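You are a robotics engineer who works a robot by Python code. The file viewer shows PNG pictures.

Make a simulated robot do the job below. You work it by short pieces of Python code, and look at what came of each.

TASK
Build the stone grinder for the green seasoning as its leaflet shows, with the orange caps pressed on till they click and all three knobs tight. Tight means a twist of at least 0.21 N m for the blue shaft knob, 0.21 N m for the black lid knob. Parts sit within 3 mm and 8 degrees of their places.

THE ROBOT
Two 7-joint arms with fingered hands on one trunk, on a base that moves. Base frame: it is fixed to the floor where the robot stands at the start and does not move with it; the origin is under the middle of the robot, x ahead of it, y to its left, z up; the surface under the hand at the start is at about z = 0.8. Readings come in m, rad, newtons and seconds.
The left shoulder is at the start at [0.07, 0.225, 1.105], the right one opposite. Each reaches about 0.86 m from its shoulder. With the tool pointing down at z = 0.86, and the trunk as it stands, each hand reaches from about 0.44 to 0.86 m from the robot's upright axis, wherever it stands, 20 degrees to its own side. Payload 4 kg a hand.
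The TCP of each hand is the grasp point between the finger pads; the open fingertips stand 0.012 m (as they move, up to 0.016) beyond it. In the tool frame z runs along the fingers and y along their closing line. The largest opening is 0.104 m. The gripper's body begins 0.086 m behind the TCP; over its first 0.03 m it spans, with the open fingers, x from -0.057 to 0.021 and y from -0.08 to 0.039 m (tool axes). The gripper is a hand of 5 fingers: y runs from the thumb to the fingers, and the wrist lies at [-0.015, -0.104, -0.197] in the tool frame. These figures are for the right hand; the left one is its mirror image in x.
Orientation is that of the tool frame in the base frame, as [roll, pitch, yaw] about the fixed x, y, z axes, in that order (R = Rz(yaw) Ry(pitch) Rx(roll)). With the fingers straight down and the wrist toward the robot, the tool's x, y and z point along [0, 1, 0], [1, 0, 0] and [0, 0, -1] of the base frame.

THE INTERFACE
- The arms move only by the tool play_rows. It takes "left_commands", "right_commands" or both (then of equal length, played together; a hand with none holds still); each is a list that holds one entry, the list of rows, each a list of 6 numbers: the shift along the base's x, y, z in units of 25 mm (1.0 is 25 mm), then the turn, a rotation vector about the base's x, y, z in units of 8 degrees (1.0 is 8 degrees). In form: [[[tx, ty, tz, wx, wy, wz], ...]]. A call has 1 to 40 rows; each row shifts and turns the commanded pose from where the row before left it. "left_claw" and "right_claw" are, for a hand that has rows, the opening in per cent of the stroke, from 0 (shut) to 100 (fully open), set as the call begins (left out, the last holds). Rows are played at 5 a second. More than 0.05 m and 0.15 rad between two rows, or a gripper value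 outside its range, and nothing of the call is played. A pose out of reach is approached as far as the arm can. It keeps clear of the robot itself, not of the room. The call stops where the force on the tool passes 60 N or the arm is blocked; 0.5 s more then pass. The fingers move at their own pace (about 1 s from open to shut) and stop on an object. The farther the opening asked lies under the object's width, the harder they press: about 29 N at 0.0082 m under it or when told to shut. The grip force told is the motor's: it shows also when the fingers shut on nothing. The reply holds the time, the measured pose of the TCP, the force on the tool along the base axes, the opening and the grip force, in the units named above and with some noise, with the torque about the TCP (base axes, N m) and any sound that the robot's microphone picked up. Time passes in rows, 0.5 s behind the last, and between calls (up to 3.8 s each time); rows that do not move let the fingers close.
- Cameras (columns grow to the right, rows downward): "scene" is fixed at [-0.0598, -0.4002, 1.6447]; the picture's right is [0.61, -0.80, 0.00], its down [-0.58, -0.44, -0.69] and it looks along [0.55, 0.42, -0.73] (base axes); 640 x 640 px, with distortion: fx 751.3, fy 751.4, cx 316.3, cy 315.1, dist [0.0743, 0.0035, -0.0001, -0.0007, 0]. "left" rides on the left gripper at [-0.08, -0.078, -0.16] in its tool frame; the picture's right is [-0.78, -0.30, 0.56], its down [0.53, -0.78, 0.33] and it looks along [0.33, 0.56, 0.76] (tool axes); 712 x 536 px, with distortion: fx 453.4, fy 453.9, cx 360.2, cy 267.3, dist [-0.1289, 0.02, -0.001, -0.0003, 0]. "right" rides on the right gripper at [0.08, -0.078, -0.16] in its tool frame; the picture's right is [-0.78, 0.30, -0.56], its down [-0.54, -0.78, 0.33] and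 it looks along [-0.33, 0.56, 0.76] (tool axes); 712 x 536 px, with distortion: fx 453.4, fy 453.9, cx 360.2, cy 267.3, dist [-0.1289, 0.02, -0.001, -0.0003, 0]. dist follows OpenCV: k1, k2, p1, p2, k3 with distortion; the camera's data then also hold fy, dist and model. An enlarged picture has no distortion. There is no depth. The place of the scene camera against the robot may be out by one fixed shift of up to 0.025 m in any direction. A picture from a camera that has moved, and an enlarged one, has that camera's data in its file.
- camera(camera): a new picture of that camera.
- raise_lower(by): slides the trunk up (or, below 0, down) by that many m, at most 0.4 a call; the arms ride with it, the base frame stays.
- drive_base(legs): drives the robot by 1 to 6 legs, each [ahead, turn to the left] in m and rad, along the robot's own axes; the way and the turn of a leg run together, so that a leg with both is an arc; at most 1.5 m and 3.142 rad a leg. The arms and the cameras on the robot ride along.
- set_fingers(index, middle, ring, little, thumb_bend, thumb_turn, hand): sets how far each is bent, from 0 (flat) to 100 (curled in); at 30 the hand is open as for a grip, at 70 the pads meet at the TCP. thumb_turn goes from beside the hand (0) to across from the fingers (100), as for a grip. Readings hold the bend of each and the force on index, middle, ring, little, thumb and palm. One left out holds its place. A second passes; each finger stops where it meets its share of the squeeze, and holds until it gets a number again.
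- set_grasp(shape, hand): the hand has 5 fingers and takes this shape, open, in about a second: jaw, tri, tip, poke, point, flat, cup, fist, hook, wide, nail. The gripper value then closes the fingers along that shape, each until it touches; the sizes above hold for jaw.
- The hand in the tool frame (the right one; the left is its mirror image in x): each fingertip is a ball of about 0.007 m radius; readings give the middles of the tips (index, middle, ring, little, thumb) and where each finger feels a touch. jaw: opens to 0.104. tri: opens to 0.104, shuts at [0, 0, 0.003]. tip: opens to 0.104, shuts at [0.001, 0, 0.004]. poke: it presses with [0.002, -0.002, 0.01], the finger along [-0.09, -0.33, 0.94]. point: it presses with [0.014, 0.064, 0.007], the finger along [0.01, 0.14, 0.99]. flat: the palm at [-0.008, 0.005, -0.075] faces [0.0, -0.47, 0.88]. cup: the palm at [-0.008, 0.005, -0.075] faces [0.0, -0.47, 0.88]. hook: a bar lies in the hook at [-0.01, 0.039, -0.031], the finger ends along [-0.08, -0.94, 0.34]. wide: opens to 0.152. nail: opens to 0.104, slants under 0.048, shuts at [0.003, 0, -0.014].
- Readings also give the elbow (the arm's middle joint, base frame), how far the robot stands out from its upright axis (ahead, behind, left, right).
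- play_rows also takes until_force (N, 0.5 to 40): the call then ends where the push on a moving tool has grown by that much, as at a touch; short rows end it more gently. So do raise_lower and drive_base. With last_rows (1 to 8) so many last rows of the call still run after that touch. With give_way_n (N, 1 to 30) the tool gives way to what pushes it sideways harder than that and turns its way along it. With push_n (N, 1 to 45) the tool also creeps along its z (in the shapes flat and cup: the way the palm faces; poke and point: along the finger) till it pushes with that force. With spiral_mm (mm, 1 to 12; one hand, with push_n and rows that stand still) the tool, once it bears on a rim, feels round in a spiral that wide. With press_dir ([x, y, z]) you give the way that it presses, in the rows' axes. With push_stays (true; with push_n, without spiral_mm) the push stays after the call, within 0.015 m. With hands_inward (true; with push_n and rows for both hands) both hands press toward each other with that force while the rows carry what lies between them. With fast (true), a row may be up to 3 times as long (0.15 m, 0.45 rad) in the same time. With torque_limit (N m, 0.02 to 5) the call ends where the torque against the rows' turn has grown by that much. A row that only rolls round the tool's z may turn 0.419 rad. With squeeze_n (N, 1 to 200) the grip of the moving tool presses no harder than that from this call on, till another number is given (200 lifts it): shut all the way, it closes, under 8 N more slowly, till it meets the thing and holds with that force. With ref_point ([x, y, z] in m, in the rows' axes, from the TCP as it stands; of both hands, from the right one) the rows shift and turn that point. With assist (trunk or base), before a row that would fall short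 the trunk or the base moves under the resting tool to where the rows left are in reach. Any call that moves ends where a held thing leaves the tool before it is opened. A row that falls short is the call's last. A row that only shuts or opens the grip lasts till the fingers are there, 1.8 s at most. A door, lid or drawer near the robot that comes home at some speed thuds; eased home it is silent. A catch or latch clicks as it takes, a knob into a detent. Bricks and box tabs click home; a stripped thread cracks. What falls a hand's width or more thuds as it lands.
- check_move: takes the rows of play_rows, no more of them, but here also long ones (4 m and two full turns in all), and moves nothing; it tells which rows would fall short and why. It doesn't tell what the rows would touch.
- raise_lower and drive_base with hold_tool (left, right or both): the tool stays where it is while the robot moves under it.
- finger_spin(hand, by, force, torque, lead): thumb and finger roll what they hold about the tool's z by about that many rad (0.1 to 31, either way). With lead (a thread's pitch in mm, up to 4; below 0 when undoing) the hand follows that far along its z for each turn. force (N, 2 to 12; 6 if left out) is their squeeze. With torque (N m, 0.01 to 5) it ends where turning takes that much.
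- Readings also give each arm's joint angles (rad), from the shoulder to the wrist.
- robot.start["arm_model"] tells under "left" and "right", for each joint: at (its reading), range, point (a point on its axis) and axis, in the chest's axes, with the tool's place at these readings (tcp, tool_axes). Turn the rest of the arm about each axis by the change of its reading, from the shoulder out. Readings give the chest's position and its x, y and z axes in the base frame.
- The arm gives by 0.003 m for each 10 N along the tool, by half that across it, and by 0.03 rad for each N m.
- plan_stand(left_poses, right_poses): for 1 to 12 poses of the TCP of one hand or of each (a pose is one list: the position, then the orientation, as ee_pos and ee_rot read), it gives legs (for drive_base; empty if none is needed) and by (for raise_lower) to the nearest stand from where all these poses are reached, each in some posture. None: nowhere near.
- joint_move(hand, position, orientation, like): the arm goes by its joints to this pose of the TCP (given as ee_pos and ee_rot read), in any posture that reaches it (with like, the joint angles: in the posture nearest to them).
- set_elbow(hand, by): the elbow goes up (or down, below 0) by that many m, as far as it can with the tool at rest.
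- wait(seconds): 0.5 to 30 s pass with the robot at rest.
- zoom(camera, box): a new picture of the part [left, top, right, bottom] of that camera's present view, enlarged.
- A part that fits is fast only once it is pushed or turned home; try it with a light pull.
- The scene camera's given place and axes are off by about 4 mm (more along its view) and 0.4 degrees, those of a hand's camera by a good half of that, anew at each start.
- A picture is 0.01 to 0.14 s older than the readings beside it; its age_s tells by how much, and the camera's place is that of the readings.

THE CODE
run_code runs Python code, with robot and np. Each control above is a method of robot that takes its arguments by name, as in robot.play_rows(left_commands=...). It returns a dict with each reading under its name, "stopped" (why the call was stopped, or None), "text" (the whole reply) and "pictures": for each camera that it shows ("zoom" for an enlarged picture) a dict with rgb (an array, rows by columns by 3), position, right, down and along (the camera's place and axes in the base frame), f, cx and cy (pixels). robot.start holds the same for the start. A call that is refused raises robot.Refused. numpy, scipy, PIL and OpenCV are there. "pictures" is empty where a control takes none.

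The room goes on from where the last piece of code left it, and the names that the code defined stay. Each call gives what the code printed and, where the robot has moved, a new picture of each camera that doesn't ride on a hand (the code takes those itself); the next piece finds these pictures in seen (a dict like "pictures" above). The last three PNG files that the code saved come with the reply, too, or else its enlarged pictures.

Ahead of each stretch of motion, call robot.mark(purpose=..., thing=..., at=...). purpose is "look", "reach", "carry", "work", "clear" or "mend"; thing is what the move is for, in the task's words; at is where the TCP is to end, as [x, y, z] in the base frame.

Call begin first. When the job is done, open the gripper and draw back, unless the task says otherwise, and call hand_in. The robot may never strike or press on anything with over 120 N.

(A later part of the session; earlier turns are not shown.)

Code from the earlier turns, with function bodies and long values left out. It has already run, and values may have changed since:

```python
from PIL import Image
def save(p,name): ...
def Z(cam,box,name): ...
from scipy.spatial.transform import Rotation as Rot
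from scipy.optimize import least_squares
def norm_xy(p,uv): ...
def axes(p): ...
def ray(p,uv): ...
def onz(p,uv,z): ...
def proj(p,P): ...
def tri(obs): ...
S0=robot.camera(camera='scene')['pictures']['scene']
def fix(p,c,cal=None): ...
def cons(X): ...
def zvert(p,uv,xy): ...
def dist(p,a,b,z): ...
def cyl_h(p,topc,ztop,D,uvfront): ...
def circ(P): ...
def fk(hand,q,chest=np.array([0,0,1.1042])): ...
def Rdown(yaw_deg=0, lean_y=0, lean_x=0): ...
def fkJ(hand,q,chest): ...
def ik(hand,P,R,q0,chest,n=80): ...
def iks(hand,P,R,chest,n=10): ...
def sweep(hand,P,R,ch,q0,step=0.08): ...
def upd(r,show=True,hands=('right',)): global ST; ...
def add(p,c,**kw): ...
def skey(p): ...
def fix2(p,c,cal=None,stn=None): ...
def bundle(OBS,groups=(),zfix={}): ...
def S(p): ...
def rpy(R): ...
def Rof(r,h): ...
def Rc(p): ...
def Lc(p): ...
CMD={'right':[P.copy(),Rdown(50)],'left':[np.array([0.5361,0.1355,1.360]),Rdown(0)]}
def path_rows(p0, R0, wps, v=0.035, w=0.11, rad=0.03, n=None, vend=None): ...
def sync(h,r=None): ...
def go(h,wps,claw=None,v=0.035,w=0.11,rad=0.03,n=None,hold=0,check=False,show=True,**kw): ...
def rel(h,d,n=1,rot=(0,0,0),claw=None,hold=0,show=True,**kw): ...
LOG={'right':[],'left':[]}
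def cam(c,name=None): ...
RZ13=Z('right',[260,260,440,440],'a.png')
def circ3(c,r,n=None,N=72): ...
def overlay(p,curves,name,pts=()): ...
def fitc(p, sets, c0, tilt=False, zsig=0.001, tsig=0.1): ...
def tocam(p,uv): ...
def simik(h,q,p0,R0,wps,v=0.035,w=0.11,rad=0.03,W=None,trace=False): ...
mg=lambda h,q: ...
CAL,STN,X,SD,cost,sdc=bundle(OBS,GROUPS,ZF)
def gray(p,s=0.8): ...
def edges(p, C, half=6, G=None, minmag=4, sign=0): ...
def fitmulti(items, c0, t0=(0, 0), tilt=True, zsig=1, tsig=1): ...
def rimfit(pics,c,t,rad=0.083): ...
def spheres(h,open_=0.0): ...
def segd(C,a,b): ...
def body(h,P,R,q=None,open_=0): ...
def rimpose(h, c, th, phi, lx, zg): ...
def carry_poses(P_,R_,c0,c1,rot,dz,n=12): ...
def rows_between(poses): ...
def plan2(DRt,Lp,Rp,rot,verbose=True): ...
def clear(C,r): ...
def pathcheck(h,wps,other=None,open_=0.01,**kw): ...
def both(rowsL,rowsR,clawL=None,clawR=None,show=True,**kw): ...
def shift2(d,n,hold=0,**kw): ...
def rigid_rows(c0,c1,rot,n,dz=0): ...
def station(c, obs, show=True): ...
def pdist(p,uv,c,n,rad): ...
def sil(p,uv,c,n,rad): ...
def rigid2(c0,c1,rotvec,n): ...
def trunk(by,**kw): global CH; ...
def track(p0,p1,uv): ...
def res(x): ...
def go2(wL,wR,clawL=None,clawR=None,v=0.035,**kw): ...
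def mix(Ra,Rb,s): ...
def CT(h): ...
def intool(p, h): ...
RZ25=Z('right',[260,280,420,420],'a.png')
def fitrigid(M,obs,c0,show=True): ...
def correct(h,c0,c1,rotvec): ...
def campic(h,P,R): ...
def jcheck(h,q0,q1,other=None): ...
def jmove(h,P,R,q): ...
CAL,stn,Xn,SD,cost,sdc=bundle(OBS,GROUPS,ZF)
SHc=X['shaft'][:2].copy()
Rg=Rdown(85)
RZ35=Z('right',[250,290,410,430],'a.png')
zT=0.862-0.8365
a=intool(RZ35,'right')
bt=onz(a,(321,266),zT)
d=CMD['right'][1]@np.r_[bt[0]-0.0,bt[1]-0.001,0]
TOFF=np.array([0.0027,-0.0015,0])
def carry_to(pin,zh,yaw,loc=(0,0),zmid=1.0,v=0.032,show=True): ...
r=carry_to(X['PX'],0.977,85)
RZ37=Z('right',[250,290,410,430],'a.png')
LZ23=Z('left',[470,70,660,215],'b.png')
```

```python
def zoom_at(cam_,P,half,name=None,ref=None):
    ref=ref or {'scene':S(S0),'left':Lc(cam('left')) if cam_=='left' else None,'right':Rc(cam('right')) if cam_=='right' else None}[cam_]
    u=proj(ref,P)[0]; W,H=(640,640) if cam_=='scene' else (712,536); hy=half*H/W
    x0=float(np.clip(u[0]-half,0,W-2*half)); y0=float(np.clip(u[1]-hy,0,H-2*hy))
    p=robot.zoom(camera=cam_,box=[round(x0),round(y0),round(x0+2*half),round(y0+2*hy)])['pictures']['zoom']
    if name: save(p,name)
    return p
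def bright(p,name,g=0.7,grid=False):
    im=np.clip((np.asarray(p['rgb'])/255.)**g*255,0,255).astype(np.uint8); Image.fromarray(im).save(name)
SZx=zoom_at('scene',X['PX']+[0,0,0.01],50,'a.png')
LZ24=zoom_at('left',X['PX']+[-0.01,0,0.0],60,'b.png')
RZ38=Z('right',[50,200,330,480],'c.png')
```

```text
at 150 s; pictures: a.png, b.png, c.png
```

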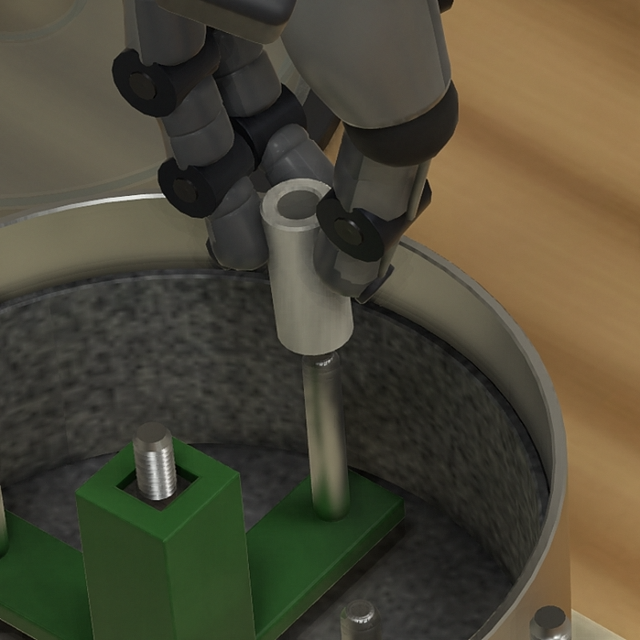

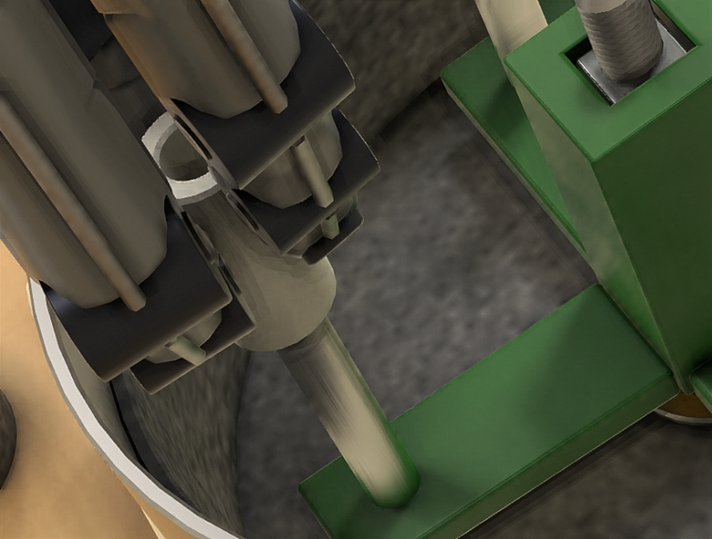

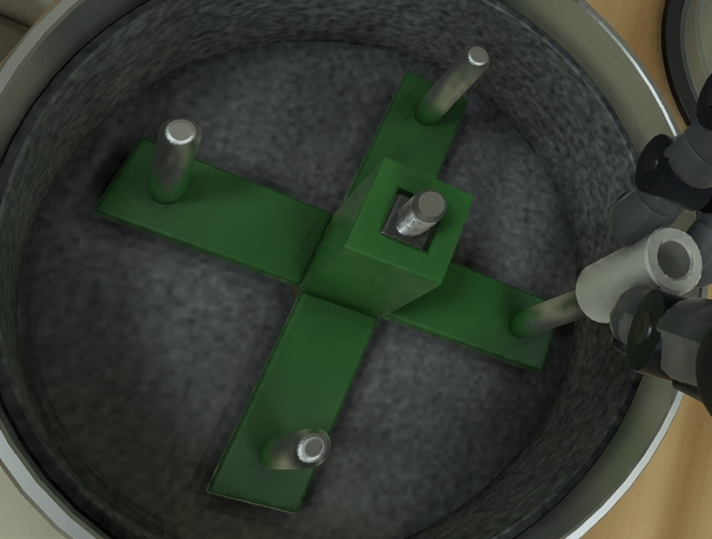

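```python
def nvec(t): return Rot.from_rotvec([t[0],t[1],0]).as_matrix()[:,2]
def fitpart(obs,c0,H,R,tsig=0.08,zsig=0.002,show=True,names=('a.png','b.png','c.png'),rtop=None):
    # obs: (pic, cam, dict): lm {name:uv}; topc uv; top/bot (radius, [uv]); side [uv]; cyl (landmark, radius, [uv])
    keys=sorted({skey(p) for p,c,_ in obs if c!='S'}); ss=np.array([.001]*3+[.002]*3); c0=np.array(c0,float); up=np.array([0,0,1.])
    def cams(x):
        st={k:x[5+6*i:11+6*i] for i,k in enumerate(keys)}; return [fix2(p,c,CAL,st) for p,c,_ in obs]
    def silpx(p,uv,c,n,rad):
        return sil(p,uv,c,n,rad)*0.0003*p['f']/np.linalg.norm(c-p['position'])
    def res(x,parts=False):
        c=x[:3];t=x[3:5];n=nvec(t); r=[]
        for a,(p,cn,o) in zip(cams(x),obs):
            for k,v in o.items():
                if k=='lm': e=(proj(a,np.array([X[j] for j in v]))-np.array(list(v.values()),float)).ravel()
                elif k=='topc': e=proj(a,c+n*H)[0]-v
                elif k.startswith('top'): e=pdist(a,v[1],c+n*(H+(v[2] if len(v)>2 else 0)),t,v[0])
                elif k.startswith('bot'): e=pdist(a,v[1],c+n*(v[2] if len(v)>2 else 0),t,v[0])
                elif k=='side': e=silpx(a,v,c,n,R)
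                elif k.startswith('cyl'): e=silpx(a,v[2],X[v[0]],up,v[1])
                r.append((cn,k,e))
        if parts: return r
        return np.r_[np.concatenate([e for _,_,e in r])/1.2,t/tsig,(c[2]-c0[2])/zsig,(x[5:].reshape(-1,6)/ss).ravel()]
    s=least_squares(res,np.r_[c0,0,0,np.zeros(6*len(keys))],x_scale=0.001,loss='soft_l1'); x=s.x
    sd=np.sqrt(np.diag(np.linalg.inv(s.jac.T@s.jac)))
    if show:
        print('bottom',x[:3],'tilt',np.degrees(x[3:5]).round(1),'sd',(sd[:3]*1000).round(2),np.degrees(sd[3:5]).round(1))
        print('  '+' | '.join('%s %s %s'%(a,b,np.round(e).astype(int).tolist()) for a,b,e in res(x,True)))
    for i,k in enumerate(keys): STN[k]=x[5+6*i:11+6*i]
    return x[:3],x[3:5]
HS=0.0365
obs=[(RZ38,'R',{'lm':{'MX':(180,131),'PY':(478,56),'MY':(311,446),'shaft':(431,206)}}),
 (RZ37,'R',{'topc':(452,197),'bot':(0.008,[(244,270),(252,235),(255,305),(280,328)]),'side':[(300,192),(340,173)],'cyl':('PX',0.004,[(150,298),(230,268),(160,358),(240,330)])}),
 (LZ23,'L',{'lm':{'MY':(157,24),'shaft':(250,89),'PY':(402,295),'postL':(526,386)}}),
 (LZ24,'L',{'bot':(0.008,[(240,345),(270,350),(305,337),(330,310),(335,280)]),'cyl':('PX',0.004,[(281,358),(340,455),(333,325),(380,408)])}),
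 (SZx,'S',{'bot':(0.008,[(280,343),(310,355),(340,348)]),'side':[(262,225),(273,320),(352,315)],'cyl':('PX',0.004,[(302,375),(311,480),(341,375),(348,480)]),'topc':(298,204)})]
c,t=fitpart(obs,np.r_[X['PX'][:2],0.945],HS,0.008);print(c-X['PX'])
```

```text
bottom [0.4688 0.0999 0.9456] tilt [-0.7 -2.9] sd [0.14 0.15 0.21] [0.4 0.4]
  R lm [1, -1, 0, -1, 1, 2, 0, -2] | R topc [0, 1] | R bot [-1, -2, 0, 1] | R side [3, 0] | R cyl [2, 0, 1, 0] | L lm [1, -1, -2, 1, 0, 0, 0, -1] | L bot [-1, 0, 0, 0, -1] | L cyl [-1, 1, 1, 0] | S bot [1, -1, 1] | S side [-1, 2, 0] | S cyl [0, 0, 0, -1] | S topc [-1, -1]
[0.0003 0.0012 0.0062]
at 150 s; pictures: none, as the robot has not moved
```

```python
def insert(c,t,pin,zend,z1=None,f=2.5,v=0.005):
    z1=z1 or pin[2]+0.003; rv=np.r_[-t,0]
    wp=[correct('right',c,np.r_[pin[:2],z1],rv),correct('right',c,np.r_[pin[:2],zend],rv)]
    z0=CMD['right'][0][2]; r=go('right',wp,v=v,w=0.04,rad=0.001,until_force=f)
    print('part bottom now about',round(c[2]+CMD['right'][0][2]-z0,4)); return r
r=insert(c,t,X['PX'],0.904)
R26=cam('right');RZ39=Z('right',[230,290,410,430],'a.png')
```

```text
t 152.7 stopped: stopped in row 11 (right hand): the force on the tool changed by as much as was asked; the commanded pose now lies on the row's line, as far along as the tool got
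 right pos [0.4685, 0.0982, 0.9408] rot [3.137, -0.049, 3.05] F [0.3, 0.2, -0.4] T [0.01, -0.03, 0.0] w 0.0029 gf 6.7 ff [5.2, 3.9, 0.1, 0.0, 7.9, 0.0] q [ 1.1   0.17 -1.41  1.19  1.51 -0.93 -0.6 ] elbow [0.3073, -0.2598, 1.1739]
 {'right_touch': [[0.0054, 0.0062, 0.004], [-0.0058, 0.003, 0.0044], None, None, [-0.0003, -0.0065, 0.0046]], "right joints allow a turn about the tool's z of": [2.269, -0.873], 'stopped in row 11 (right hand)': "the force on the tool changed by as much as was asked; the commanded pose now lies on the row's line, as far along as the tool got"}
part bottom now about 0.9094
at 153 s; pictures: scene, a.png
```

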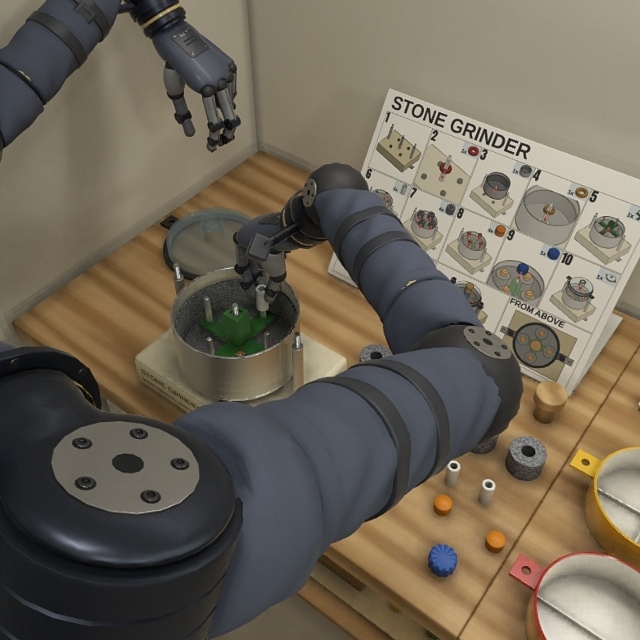

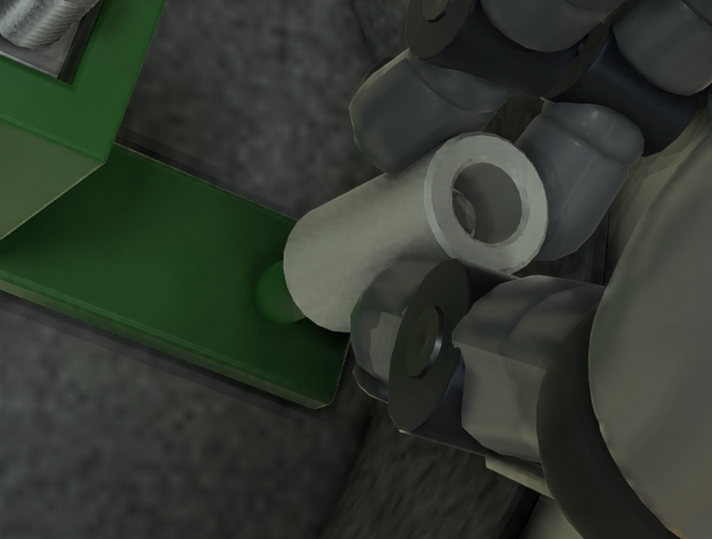

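```python
def release_and_go(claw1,claw2,thing,nxt,P,zh,yaw,zup=0.995,up0=0.003):
    robot.mark(purpose='clear',thing=thing,at=np.r_[CMD['right'][0][:2],zup].round(3).tolist())
    rel('right',[0,0,up0],n=2,claw=claw1,show=False)
    robot.mark(purpose='reach',thing=nxt,at=np.array(P).round(3).tolist())
    p0=CMD['right'][0];R_=Rdown(yaw); tgt=np.r_[P[:2],zh]; u=(tgt-p0)*[1,1,0];u/=np.linalg.norm(u)
    w=[(np.r_[p0[:2],zup],None),(np.r_[(tgt-0.05*u)[:2],zup-0.015],R_),(np.r_[tgt[:2],zh+0.035],R_),(tgt,R_)]
    pc=pathcheck('right',w);print(pc)
    assert pc[0]['margin']>0.03 and pc[0]['err']>-0.002
    kw={} if claw2 is None else {'claw':claw2}
    return go('right',w,rad=0.025,hold=1,**kw)
r=release_and_go(27,None,'white sleeve','white sleeve',X['sl2']-[0,0,0.004],0.862,85,up0=0.008)
R27=cam('right');RZ40=Z('right',[250,290,410,430],'a.png');LZ25=Z('left',[470,10,712,260],'b.png')
print(proj(Rc(RZ40),X['sl2']))
```

```text
({'wall': 0.316, 'pL': 0.094, 'pR': 0.033, 'sh': 0.04, 'margin': 0.58, 'err': -0.0002}, array([ 0.87,  0.78, -1.31,  1.42,  1.73, -0.89, -1.14]), array([ 0.203, -0.444,  1.163]), 14)
t 156.9 stopped: None
 right pos [0.4414, -0.1764, 0.862] rot [3.14, -0.003, 3.053] F [0.5, -0.5, 0.0] T [-0.04, 0.02, 0.02] w 0.0290 gf 0.1 ff [0.0, 0.0, 0.0, 0.1, 0.1, 0.1] q [ 0.86  0.78 -1.3   1.42  1.72 -0.9  -1.14] elbow [0.2009, -0.4451, 1.1603]
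 {"right joints allow a turn about the tool's z of": [3.142, -2.269]}
[[307.0114 271.5464]]
at 157 s; pictures: scene, a.png, b.png
```

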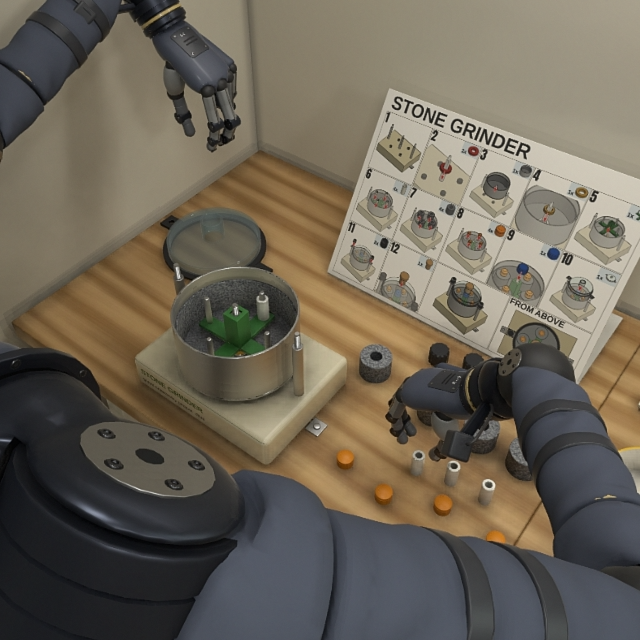

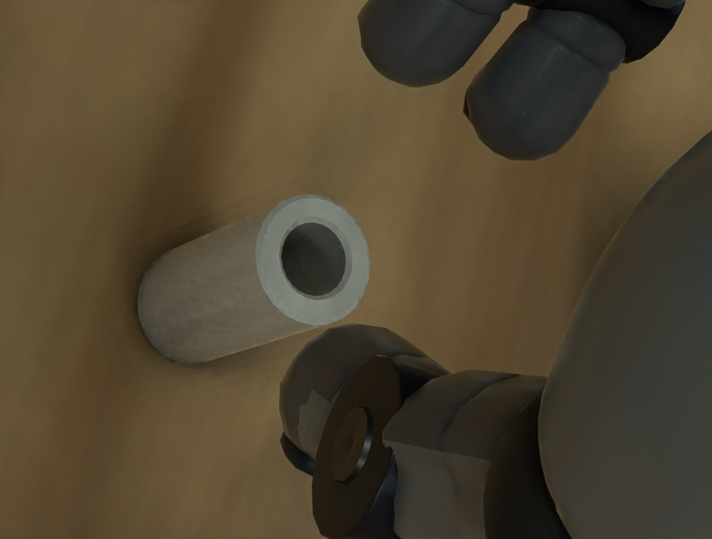

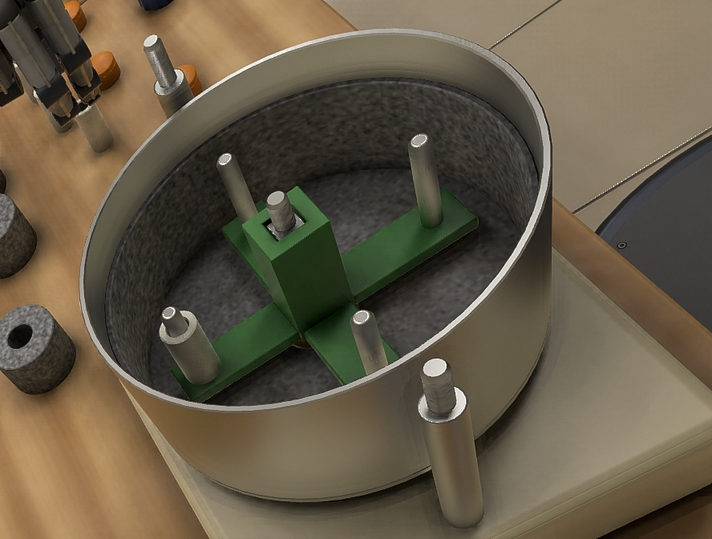

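```python
def grasp(p,uv,ztop,zg,want=(0,-0.0003),sq=7,n=4,v=0.009):
    zT=CMD['right'][0][2]-ztop
    bt=onz(intool(p,'right'),uv,zT)+TOFF;print('in tool',bt)
    assert np.linalg.norm(bt[:2])<0.006
    d=CMD['right'][1]@np.r_[bt[0]-want[0],bt[1]-want[1],0];p0=CMD['right'][0]
    go('right',[(p0+[d[0],d[1],-0.010],None),(np.r_[p0[:2]+d[:2],zg],None)],v=v,rad=0.004,show=False)
    r=rel('right',[0,0,0],n=n,claw=0,squeeze_n=sq); print(r['right_fingertips']); return r
r=grasp(RZ40,(313,260),0.8365,0.832)
def look(pin,rb=(250,290,410,430),rl=(50,200,330,480)):
    global A1,A2,A3,A4,A5
    cam('right');A1=Z('right',list(rb),'x1.png');A2=Z('right',list(rl),'x2.png')
    A3=zoom_at('left',np.array(pin)+[0,0,0.005],70);A4=zoom_at('scene',np.array(pin)+[0,0,0.01],50);A5=Z('left',[470,10,712,260],'x5.png')
    g=lambda p:np.clip((np.asarray(p['rgb'])/255.)**0.75*255,0,255).astype(np.uint8)
    Image.fromarray(np.hstack([g(A1),g(A2)])).save('a.png');Image.fromarray(np.hstack([g(A3),g(A5)])).save('b.png');Image.fromarray(g(A4)).save('c.png')
if r['right_finger forces'][4]>2:
    robot.mark(purpose='carry',thing='white sleeve',at=[0.364,0.096,0.935])
    r=carry_to(X['MX'],0.977,85)
    look(X['MX'],rl=(230,180,510,480))
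```

```text
in tool [ 0.0015 -0.0013  0.0255]
t 160.3 stopped: None
 right pos [0.4396, -0.1782, 0.8311] rot [3.14, -0.003, 3.053] F [-0.5, 0.2, -0.7] T [-0.01, -0.04, -0.02] w 0.0084 gf 4.9 ff [2.1, 2.0, 0.1, 0.1, 3.7, 0.0] q [ 0.83  0.74 -1.31  1.34  1.75 -0.86 -1.22] elbow [0.201, -0.4319, 1.1476]
 {'right_mean force': [-0.02, -0.07, 0.1], 'right_touch': [[0.0047, 0.0027, 0.0041], [-0.0053, 0.0051, 0.0035], None, None, [-0.0004, -0.0082, 0.0028]], "right joints allow a turn about the tool's z of": [0.524, -2.269]}
[[0.0087, 0.0061, 0.0051], [-0.0087, 0.0095, 0.0026], [-0.0245, -0.0061, -0.0602], [-0.0357, -0.0081, -0.065], [-0.0006, -0.0142, 0.0026]]
({'wall': 0.317, 'pL': 0.098, 'pR': 0.025, 'sh': 0.044, 'margin': 0.69, 'err': -0.0002}, array([ 1.09,  0.32, -1.45,  1.74,  1.19, -0.96, -0.12]), array([ 0.295, -0.31 ,  1.173]), 17)
t 164.1 stopped: None
 right pos [0.3629, 0.0983, 0.9773] rot [-3.141, -0.001, 3.053] F [0.3, -0.4, -0.5] T [-0.01, -0.02, 0.0] w 0.0075 gf 5.3 ff [2.6, 2.5, 0.0, 0.1, 4.4, 0.0] q [ 1.08  0.32 -1.45  1.74  1.18 -0.96 -0.12] elbow [0.2907, -0.308, 1.1759]
 {'right_touch': [[0.0051, 0.0028, 0.0038], [-0.0045, 0.0044, 0.0033], None, None, [-0.0002, -0.0091, 0.0033]], "right joints allow a turn about the tool's z of": [1.745, -2.793]}
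at 164 s; pictures: scene, a.png, b.png, c.png
```

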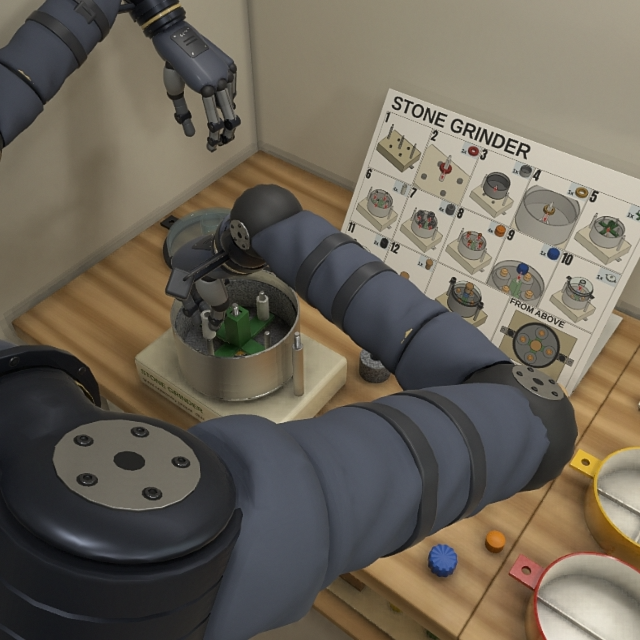

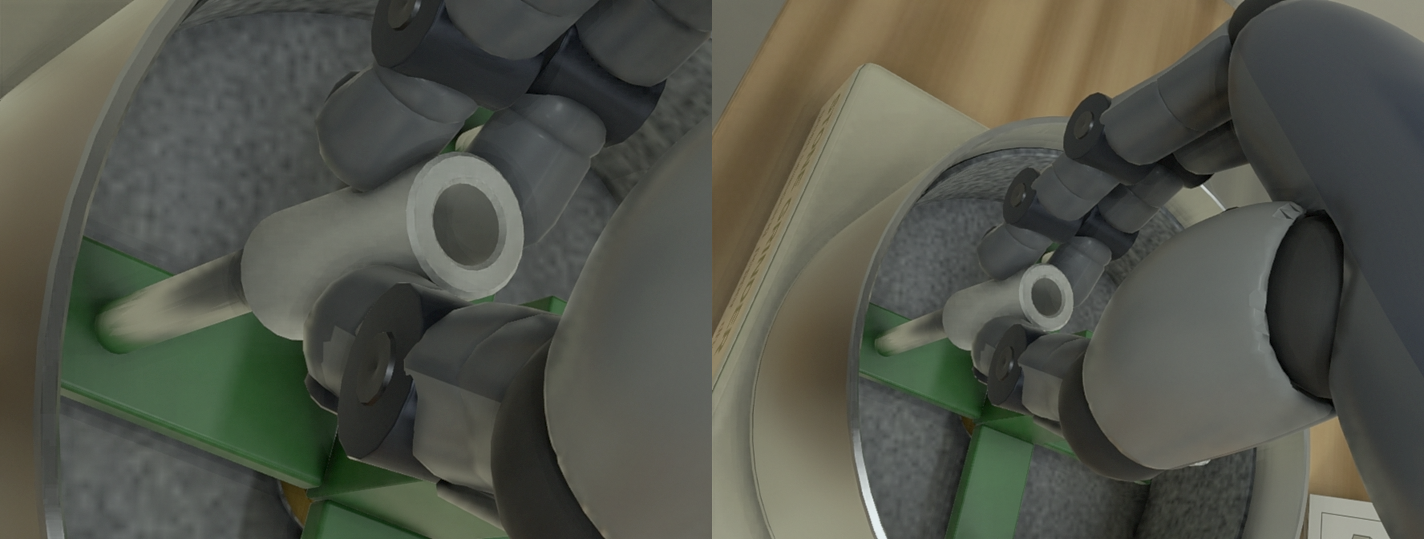

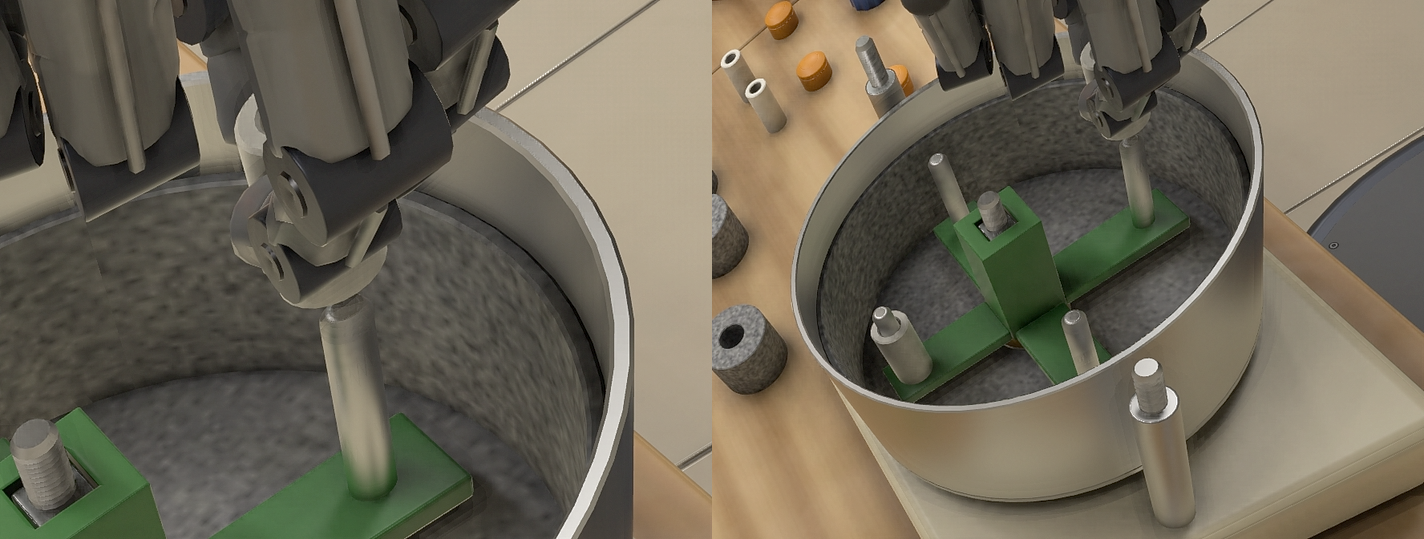

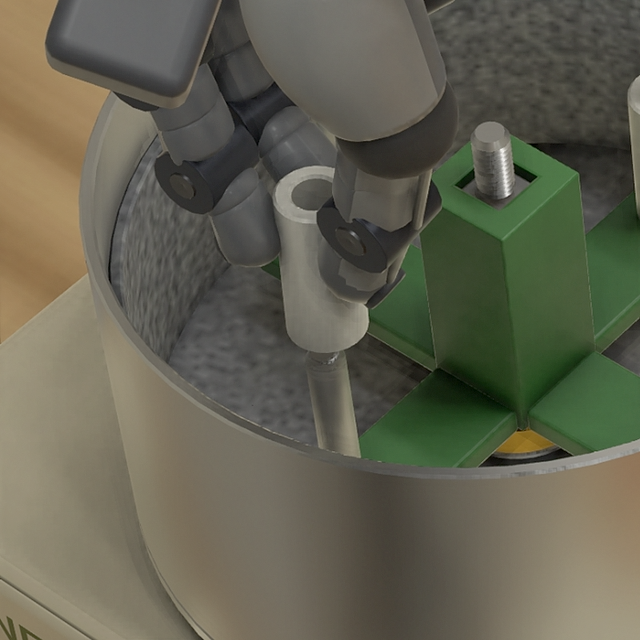

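```python
PIN0={'PX':(0.052,0),'MX':(-0.052,0),'PY':(0,0.052),'MY':(0,-0.052)}
def update_pins(obs):
    keys=sorted({skey(p) for p,c,_ in obs if c!='S'}); ss=np.array([.001]*3+[.002]*3)
    def pins(x):
        c,s_=np.cos(x[0]),np.sin(x[0]); return {k:np.r_[SHc+x[1:3]+np.array([[c,-s_],[s_,c]])@np.array(v),0.9394] for k,v in PIN0.items()}
    def res(x):
        st={k:x[3+6*i:9+6*i] for i,k in enumerate(keys)}; XX=dict(X);XX.update(pins(x))
        return np.r_[np.concatenate([(proj(fix2(p,c,CAL,st),np.array([XX[k] for k in o]))-np.array(list(o.values()),float)).ravel()/0.8 for p,c,o in obs]),x[0]/0.05,x[1:3]/0.0004,(x[3:].reshape(-1,6)/ss).ravel()]
    s=least_squares(res,np.zeros(3+6*len(keys)),x_scale=0.001,loss='soft_l1'); X.update(pins(s.x))
    print('cross turn %.1f deg shift'%np.degrees(s.x[0]),s.x[1:3],'res',s.fun[:-3-6*len(keys)].round(1))
l5={'MY':(224,159),'PX':(169,313),'PY':(362,317),'shaft':(277,197),'postL':(435,367),'postR':(151,43)}
update_pins([(A5,'L',l5),(A4,'S',{'MX':(324,355)})])
obs=[(A1,'R',{'topc':(467,226),'bot':(0.008,[(241,280),(248,240),(252,312),(280,336)]),'side':[(300,204),(340,190)],'cyl':('MX',0.004,[(150,284),(225,256),(160,342),(235,315)])}),
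 (A5,'L',{'lm':l5}),
 (A3,'L',{'bot':(0.008,[(290,300),(320,308),(355,295),(380,270)]),'cyl':('MX',0.004,[(322,340),(338,440),(374,330),(391,440)])}),
 (A4,'S',{'bot':(0.008,[(290,340),(320,352),(355,345)]),'side':[(275,215),(284,320),(367,320)],'cyl':('MX',0.004,[(307,380),(317,440),(348,380),(357,440)]),'topc':(312,193)})]
c,t=fitpart(obs,np.r_[X['MX'][:2],0.945],HS,0.008);print(c-X['MX'])
if np.linalg.norm((c-X['MX'])[:2])<0.004:
    r=insert(c,t,X['MX'],0.908)
    cam('right');RZ39=Z('right',[230,290,410,430],'a.png')
```

```text
cross turn 0.8 deg shift [ 0.     -0.0001] res [ 0.8  0.1  0.3 -0.4  0.3 -1.2 -1.5  2.  -0.2  0.4 -0.2 -0.4  0.4 -3.4]
bottom [0.3648 0.095  0.9484] tilt [1.3 1.4] sd [0.19 0.19 0.26] [0.3 0.4]
  R topc [0, 0] | R bot [0, -1, 0, 0] | R side [0, 0] | R cyl [1, -1, 0, -2] | L lm [0, 0, 0, 0, 0, -1, -1, 2, -1, 0, 0, 0] | L bot [-4, 0, 1, 0] | L cyl [0, 1, -2, -1] | S bot [0, -2, 1] | S side [-3, 0, -1] | S cyl [1, 1, -1, -2] | S topc [1, 0]
[ 0.0005 -0.0014  0.009 ]
t 166.7 stopped: None
 right pos [0.3621, 0.0986, 0.9372] rot [-3.12, 0.025, 3.055] F [0.3, 0.9, -0.1] T [0.01, 0.01, 0.0] w 0.0077 gf 4.8 ff [2.6, 2.9, 0.0, 0.0, 4.5, 0.0] q [ 1.03  0.29 -1.5   1.68  1.1  -0.92 -0.14] elbow [0.2875, -0.3028, 1.1563]
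 {'right_touch': [[0.005, 0.0032, 0.0035], [-0.0055, 0.0051, 0.0026], None, None, [0.0004, -0.0088, 0.0031]], "right joints allow a turn about the tool's z of": [1.92, -2.094]}
part bottom now about 0.9079
at 167 s; pictures: scene, a.png
```

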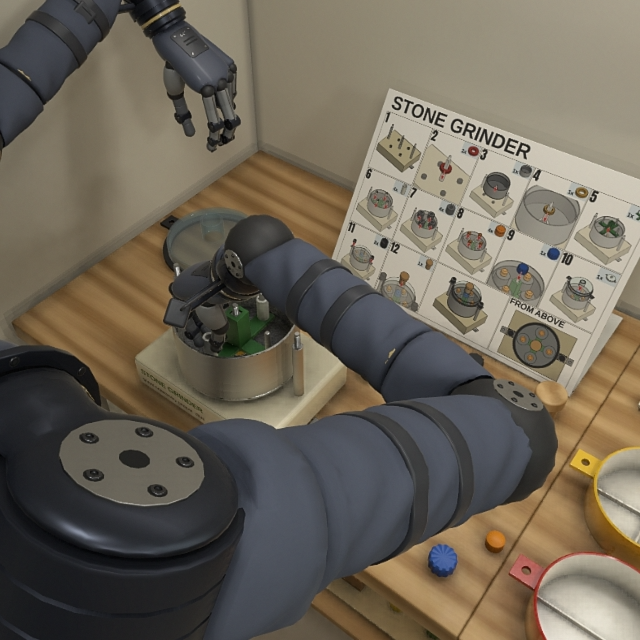

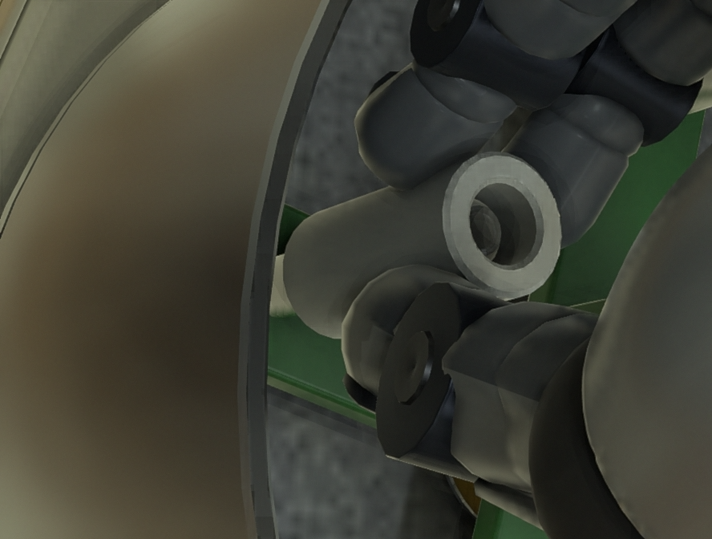

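```python
def release_and_go(claw1,claw2,thing,nxt,P,zh,R_,zup=0.995,up0=0.003):
    robot.mark(purpose='clear',thing=thing,at=np.r_[CMD['right'][0][:2],zup].round(3).tolist())
    rel('right',[0,0,up0],n=2,claw=claw1,show=False)
    robot.mark(purpose='reach',thing=nxt,at=np.array(P).round(3).tolist())
    p0=CMD['right'][0]; tgt=np.r_[P[:2],zh]; u=(tgt-p0)*[1,1,0];u/=np.linalg.norm(u)
    w=[(np.r_[p0[:2],zup],None),(np.r_[(tgt-0.05*u)[:2],zup-0.015],mix(CMD['right'][1],R_,0.8)),(np.r_[tgt[:2],zh+0.035],R_),(tgt,R_)]
    pc=pathcheck('right',w);print(pc)
    assert pc[0]['margin']>0.03 and pc[0]['err']>-0.002 and pc[0]['pR']>0.008
    kw={} if claw2 is None else {'claw':claw2}
    return go('right',w,rad=0.025,hold=1,**kw)
r=release_and_go(27,None,'white sleeve','white sleeve',X['sl3']-[0,0,0.004],0.862,Rdown(25,-9),up0=0.008,zup=1.0)
R27=cam('right');RZ40=Z('right',[250,290,410,430],'a.png');LZ25=Z('left',[470,10,712,260],'b.png')
print(proj(Rc(RZ40),X['sl3']),CMD['right'][1]@[0,0,-1])
```

```text
({'wall': 0.313, 'pL': 0.08, 'pR': 0.028, 'sh': 0.041, 'margin': 0.46, 'err': -0.0003}, array([ 0.74,  0.9 , -1.33,  1.8 ,  0.42, -0.82,  0.72]), array([ 0.161, -0.472,  1.159]), 16)
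t 171.3 stopped: None
 right pos [0.4536, -0.2203, 0.863] rot [3.138, 0.156, 2.008] F [0.0, 0.6, -0.5] T [-0.02, -0.01, -0.05] w 0.0280 gf 0.1 ff [0.0, 0.0, 0.1, 0.1, 0.0, 0.1] q [ 0.75  0.91 -1.35  1.79  0.41 -0.81  0.74] elbow [0.1599, -0.4699, 1.1635]
 {"right joints allow a turn about the tool's z of": [2.443, -3.491]}
[[275.9712 227.7574]] [-0.0661  0.1418  0.9877]
at 171 s; pictures: scene, a.png, b.png
```

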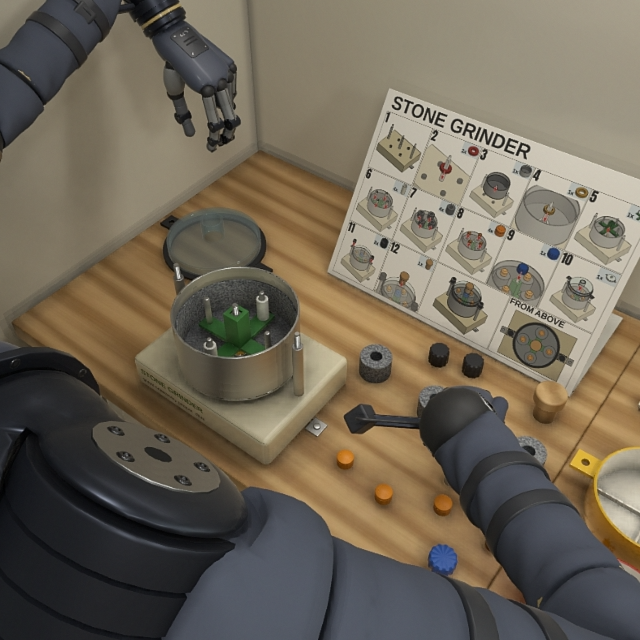

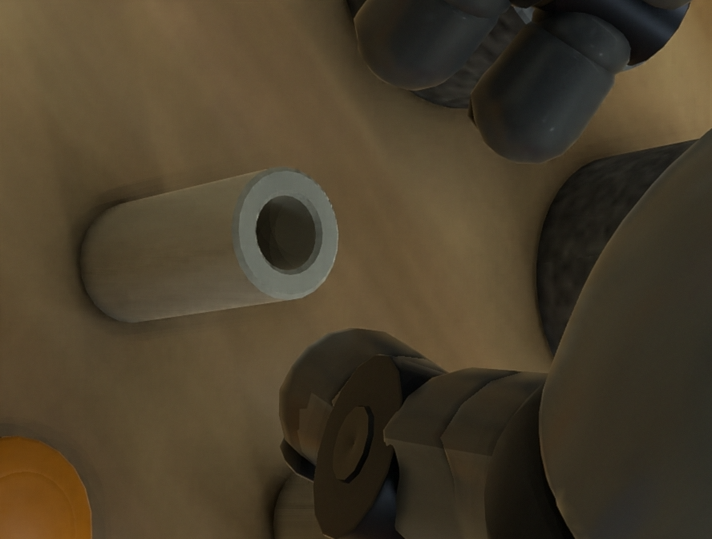

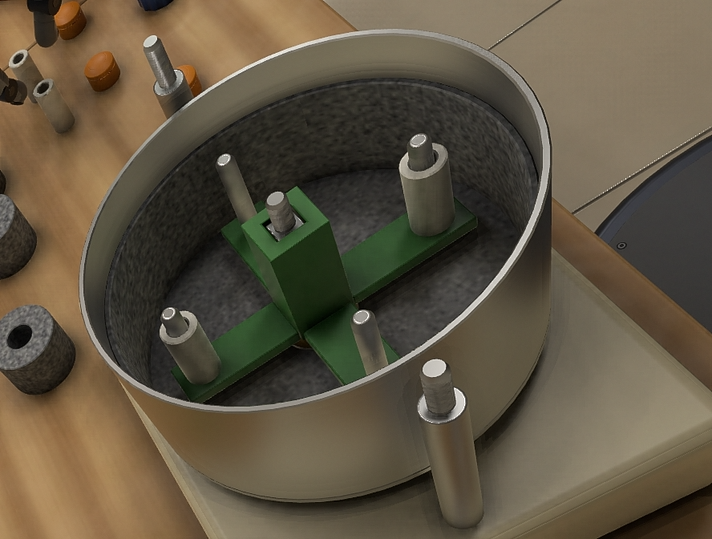

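```python
TOFF=np.array([0.002,-0.001,0])
def cmdcam(p,h='right'):
    a=intool(p,h);P_,R_=CMD[h];q=dict(a);q['position']=P_+R_@(a['position']+(TOFF if h=='right' else 0))
    for k in('right','down','along'): q[k]=R_@a[k]
    return q
def grasp(p,uv,ztop,zg,want=(0,-0.0005,0.004),sq=7,n=4,v=0.009,lim=0.006):
    B=onz(cmdcam(p),uv,ztop);p0,R_=CMD['right'];T=B[:2]-(R_@np.array(want))[:2];print('thing at',B,'shift',T-p0[:2])
    assert np.linalg.norm(T-p0[:2])<lim
    go('right',[(np.r_[T,p0[2]-0.010],None),(np.r_[T,zg],None)],v=v,rad=0.004,show=False)
    r=rel('right',[0,0,0],n=n,claw=0,squeeze_n=sq); print(r['right_fingertips']); return r
def carry_to(pin,zh,R_,loc=(0,0,0),zmid=1.0,v=0.032):
    p0=CMD['right'][0]; tgt=np.r_[pin[:2]-(R_@np.array(loc))[:2],zh]
    u=(tgt-p0)*[1,1,0];u/=np.linalg.norm(u)
    w=[(np.r_[p0[:2],p0[2]+0.05],None),(np.r_[(p0+0.02*u)[:2],zmid-0.005],mix(CMD['right'][1],R_,0.45)),(np.r_[(tgt-0.02*u)[:2],max(zmid,zh+0.012)],R_),(tgt,R_)]
    pc=pathcheck('right',w,v=v);print(pc)
    assert pc[0]['margin']>0.03 and pc[0]['err']>-0.002 and pc[0]['pR']>0.008
    return go('right',w,v=v,rad=0.035,hold=1)
r=grasp(RZ40,(287,234),0.8365,0.8315)
if r['right_finger forces'][4]>2:
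    robot.mark(purpose='carry',thing='white sleeve',at=[0.417,0.045,0.94])
    r=carry_to(X['MY'],0.976,Rdown(2,-9),loc=(0,-0.0005,0.004),zmid=1.018)
    look(X['MY'],rl=(130,130,410,430))
```

```text
thing at [ 0.4538 -0.218   0.8365] shift [-0.0003  0.0022]
t 174.7 stopped: None
 right pos [0.4543, -0.218, 0.8328] rot [3.138, 0.156, 2.008] F [-0.2, 0.7, 0.0] T [0.03, 0.02, 0.0] w 0.0078 gf 7.1 ff [2.8, 3.9, 0.0, 0.0, 5.5, 0.0] q [ 0.7   0.86 -1.35  1.71  0.35 -0.76  0.75] elbow [0.1594, -0.4621, 1.1437]
 {'right_mean force': [0.0, -0.1, 0.04], 'right_touch': [[0.0039, 0.0065, 0.0037], [-0.0055, 0.0068, 0.0029], None, None, [0.0005, -0.0065, 0.0032]], "right joints allow a turn about the tool's z of": [3.491, -0.524]}
[[0.0087, 0.0101, 0.0034], [-0.0082, 0.0125, 0.0042], [-0.0233, -0.0073, -0.0609], [-0.0361, -0.008, -0.0683], [-0.0001, -0.0123, 0.003]]
({'wall': 0.282, 'pL': 0.139, 'pR': 0.034, 'sh': 0.044, 'margin': 0.16, 'err': -0.0002}, array([ 0.96,  0.13, -1.4 ,  1.76,  0.31, -1.78,  1.31]), array([ 0.282, -0.248,  1.132]), 17)
t 178.4 stopped: None
 right pos [0.4159, 0.0455, 0.9764] rot [-3.14, 0.16, 1.607] F [-0.1, 0.3, -0.7] T [-0.06, 0.01, -0.01] w 0.0100 gf 7.2 ff [2.3, 4.1, 0.0, 0.1, 5.6, 0.0] q [ 0.96  0.13 -1.4   1.76  0.3  -1.78  1.3 ] elbow [0.2784, -0.2462, 1.1306]
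 {'right_touch': [[0.0042, 0.0074, 0.0039], [-0.0072, 0.007, 0.0032], None, None, [-0.0008, -0.0059, 0.0029]], "right joints allow a turn about the tool's z of": [0.349, -3.491]}
at 178 s; pictures: scene, a.png, b.png, c.png
```

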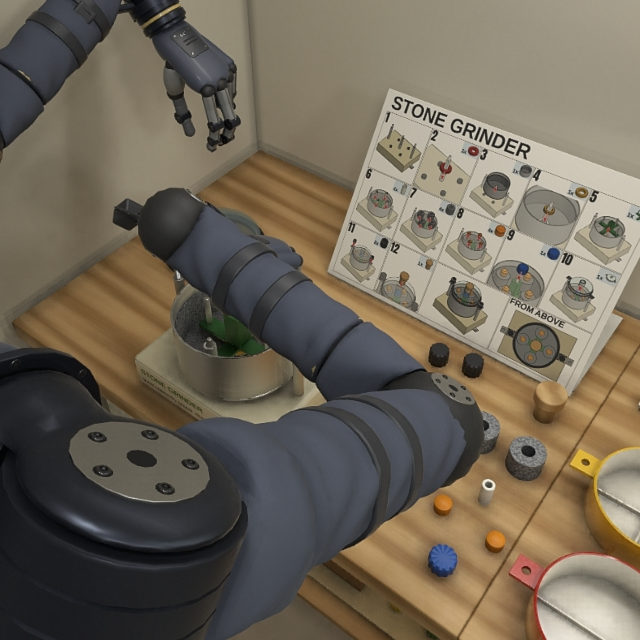

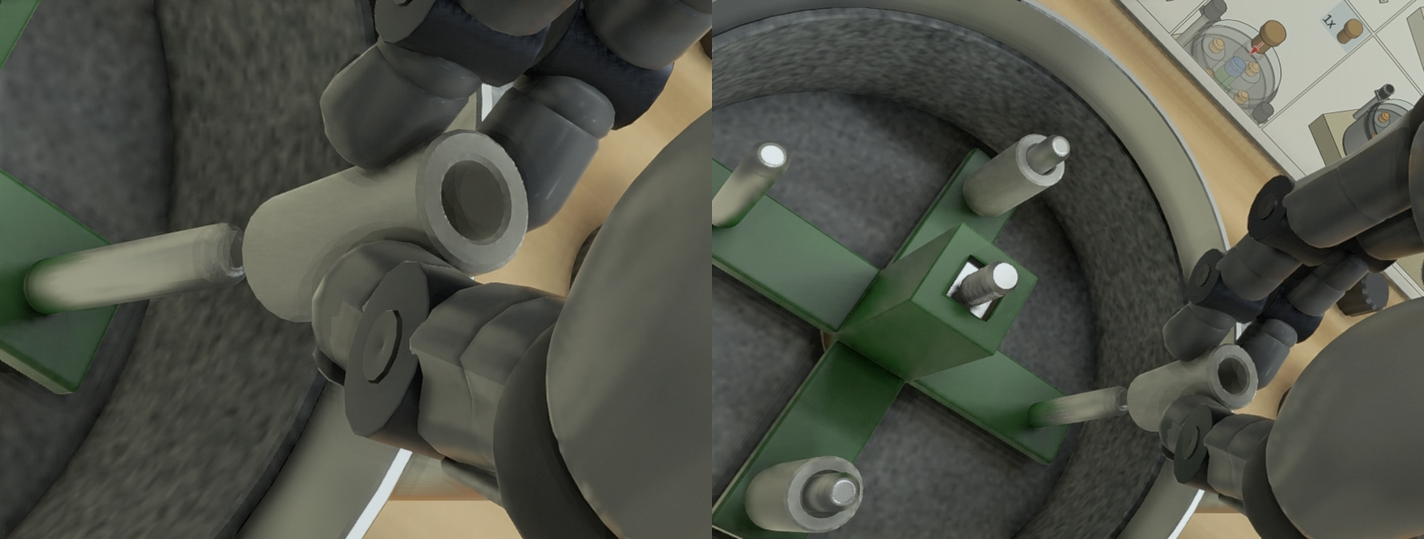

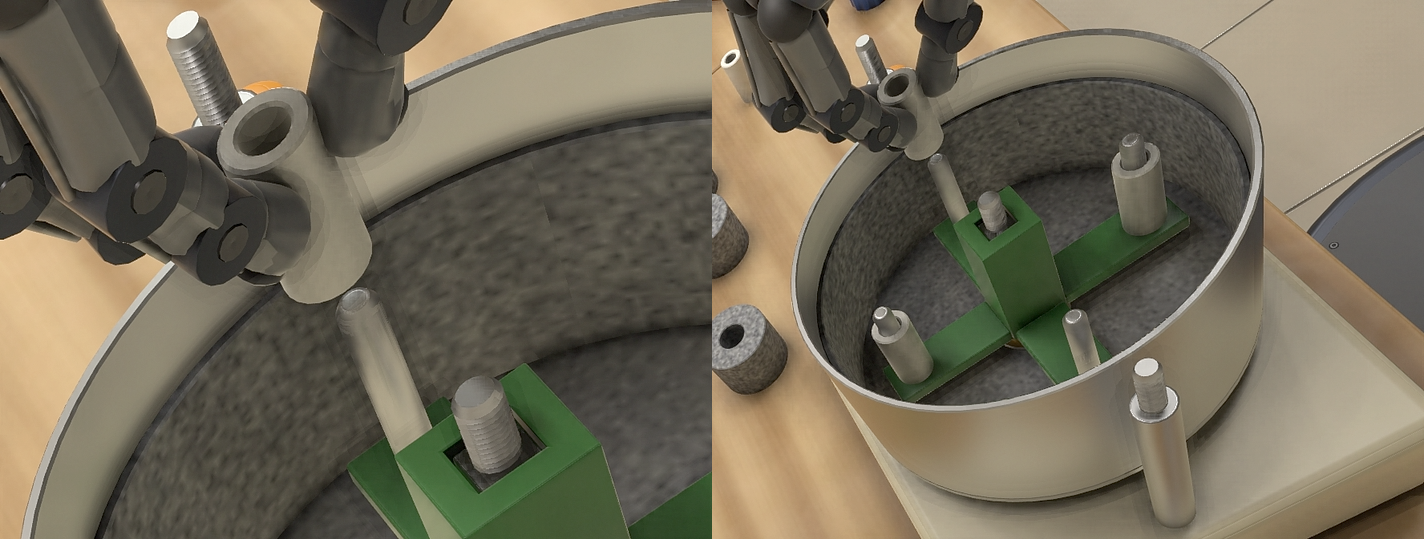

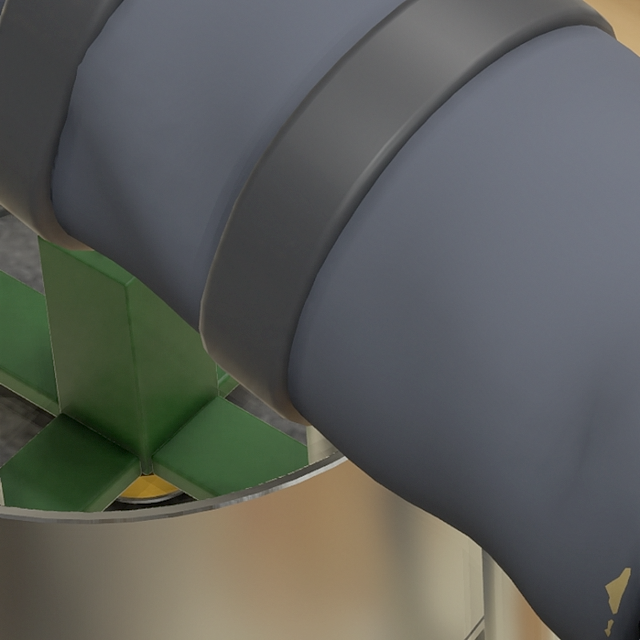

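```python
l5={'PX':(169,313),'PY':(362,316),'MX':(418,139),'postL':(434,367)};l3={'MY':(355,298),'shaft':(478,393),'postR':(182,25)};l2={'PY':(58,155),'PX':(349,147),'MX':(131,491),'shaft':(293,275)}
update_pins([(A5,'L',l5),(A3,'L',l3),(A2,'R',l2)])
obs=[(A1,'R',{'topc':(475,201),'bot':(0.008,[(243,255),(253,215),(255,292),(285,318)]),'side':[(300,185),(340,171)],'cyl':('MY',0.004,[(100,246),(200,227),(100,307),(200,289)])}),
 (A2,'R',{'lm':l2}),(A5,'L',{'lm':l5}),
 (A3,'L',{'lm':l3,'topc':(263,130),'bot':(0.008,[(287,293),(315,303),(350,290),(370,255)]),'side':[(325,145),(350,200)]})]
c,t=fitpart(obs,np.r_[X['MY'][:2],0.945],HS,0.008);print(c-X['MY'])
if np.linalg.norm((c-X['MY'])[:2])<0.004:
    r=insert(c,t,X['MY'],0.910)
    cam('right');RZ39=Z('right',[230,290,410,430],'a.png');A3=zoom_at('left',X['MY']+[0,0,0.015],70,'b.png')
```

```text
cross turn 0.8 deg shift [-0.     -0.0001] res [-0.4 -1.3 -0.1 -0.6  1.5 -0.4  0.5  0.6  0.   0.8 -4.3 -1.5  0.7  0.9  2.4 -0.2 -0.7 -1.1 -0.3  0.4 -0.1  0.3]
bottom [0.4189 0.0399 0.9455] tilt [-5.9  1.3] sd [0.21 0.26 0.42] [0.5 0.5]
  R topc [0, -3] | R bot [-1, 0, -1, 0] | R side [1, 0] | R cyl [1, 0, 1, -1] | R lm [2, 0, 0, -1, 0, 0, 0, 0] | L lm [0, -1, 0, -1, 1, 0, 0, 0] | L lm [1, 1, -3, -1, 1, 1] | L topc [0, -1] | L bot [-5, -4, 1, 1] | L side [-2, 0]
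[ 0.0019 -0.0052  0.0061]
at 178 s; pictures: none, as the robot has not moved
```

```python
r=insert(c,t,X['MY'],0.910,z1=0.944)
cam('right');RZ39=Z('right',[230,290,410,430],'a.png');A3=zoom_at('left',X['MY']+[0,0,0.015],70,'b.png')
```

```text
t 181.3 stopped: None
 right pos [0.4149, 0.0473, 0.9405] rot [3.115, 0.056, 1.605] F [0.4, 0.2, -0.5] T [-0.01, 0.04, -0.01] w 0.0090 gf 7.4 ff [2.1, 4.0, 0.0, 0.0, 5.4, 0.0] q [ 0.88  0.19 -1.43  1.77  0.23 -1.63  1.37] elbow [0.262, -0.2674, 1.1141]
 {'right_touch': [[0.0038, 0.0079, 0.004], [-0.0071, 0.0065, 0.0032], None, None, [-0.001, -0.0058, 0.0027]], "right joints allow a turn about the tool's z of": [1.745, -4.014]}
part bottom now about 0.9104
at 181 s; pictures: scene, a.png, b.png
```

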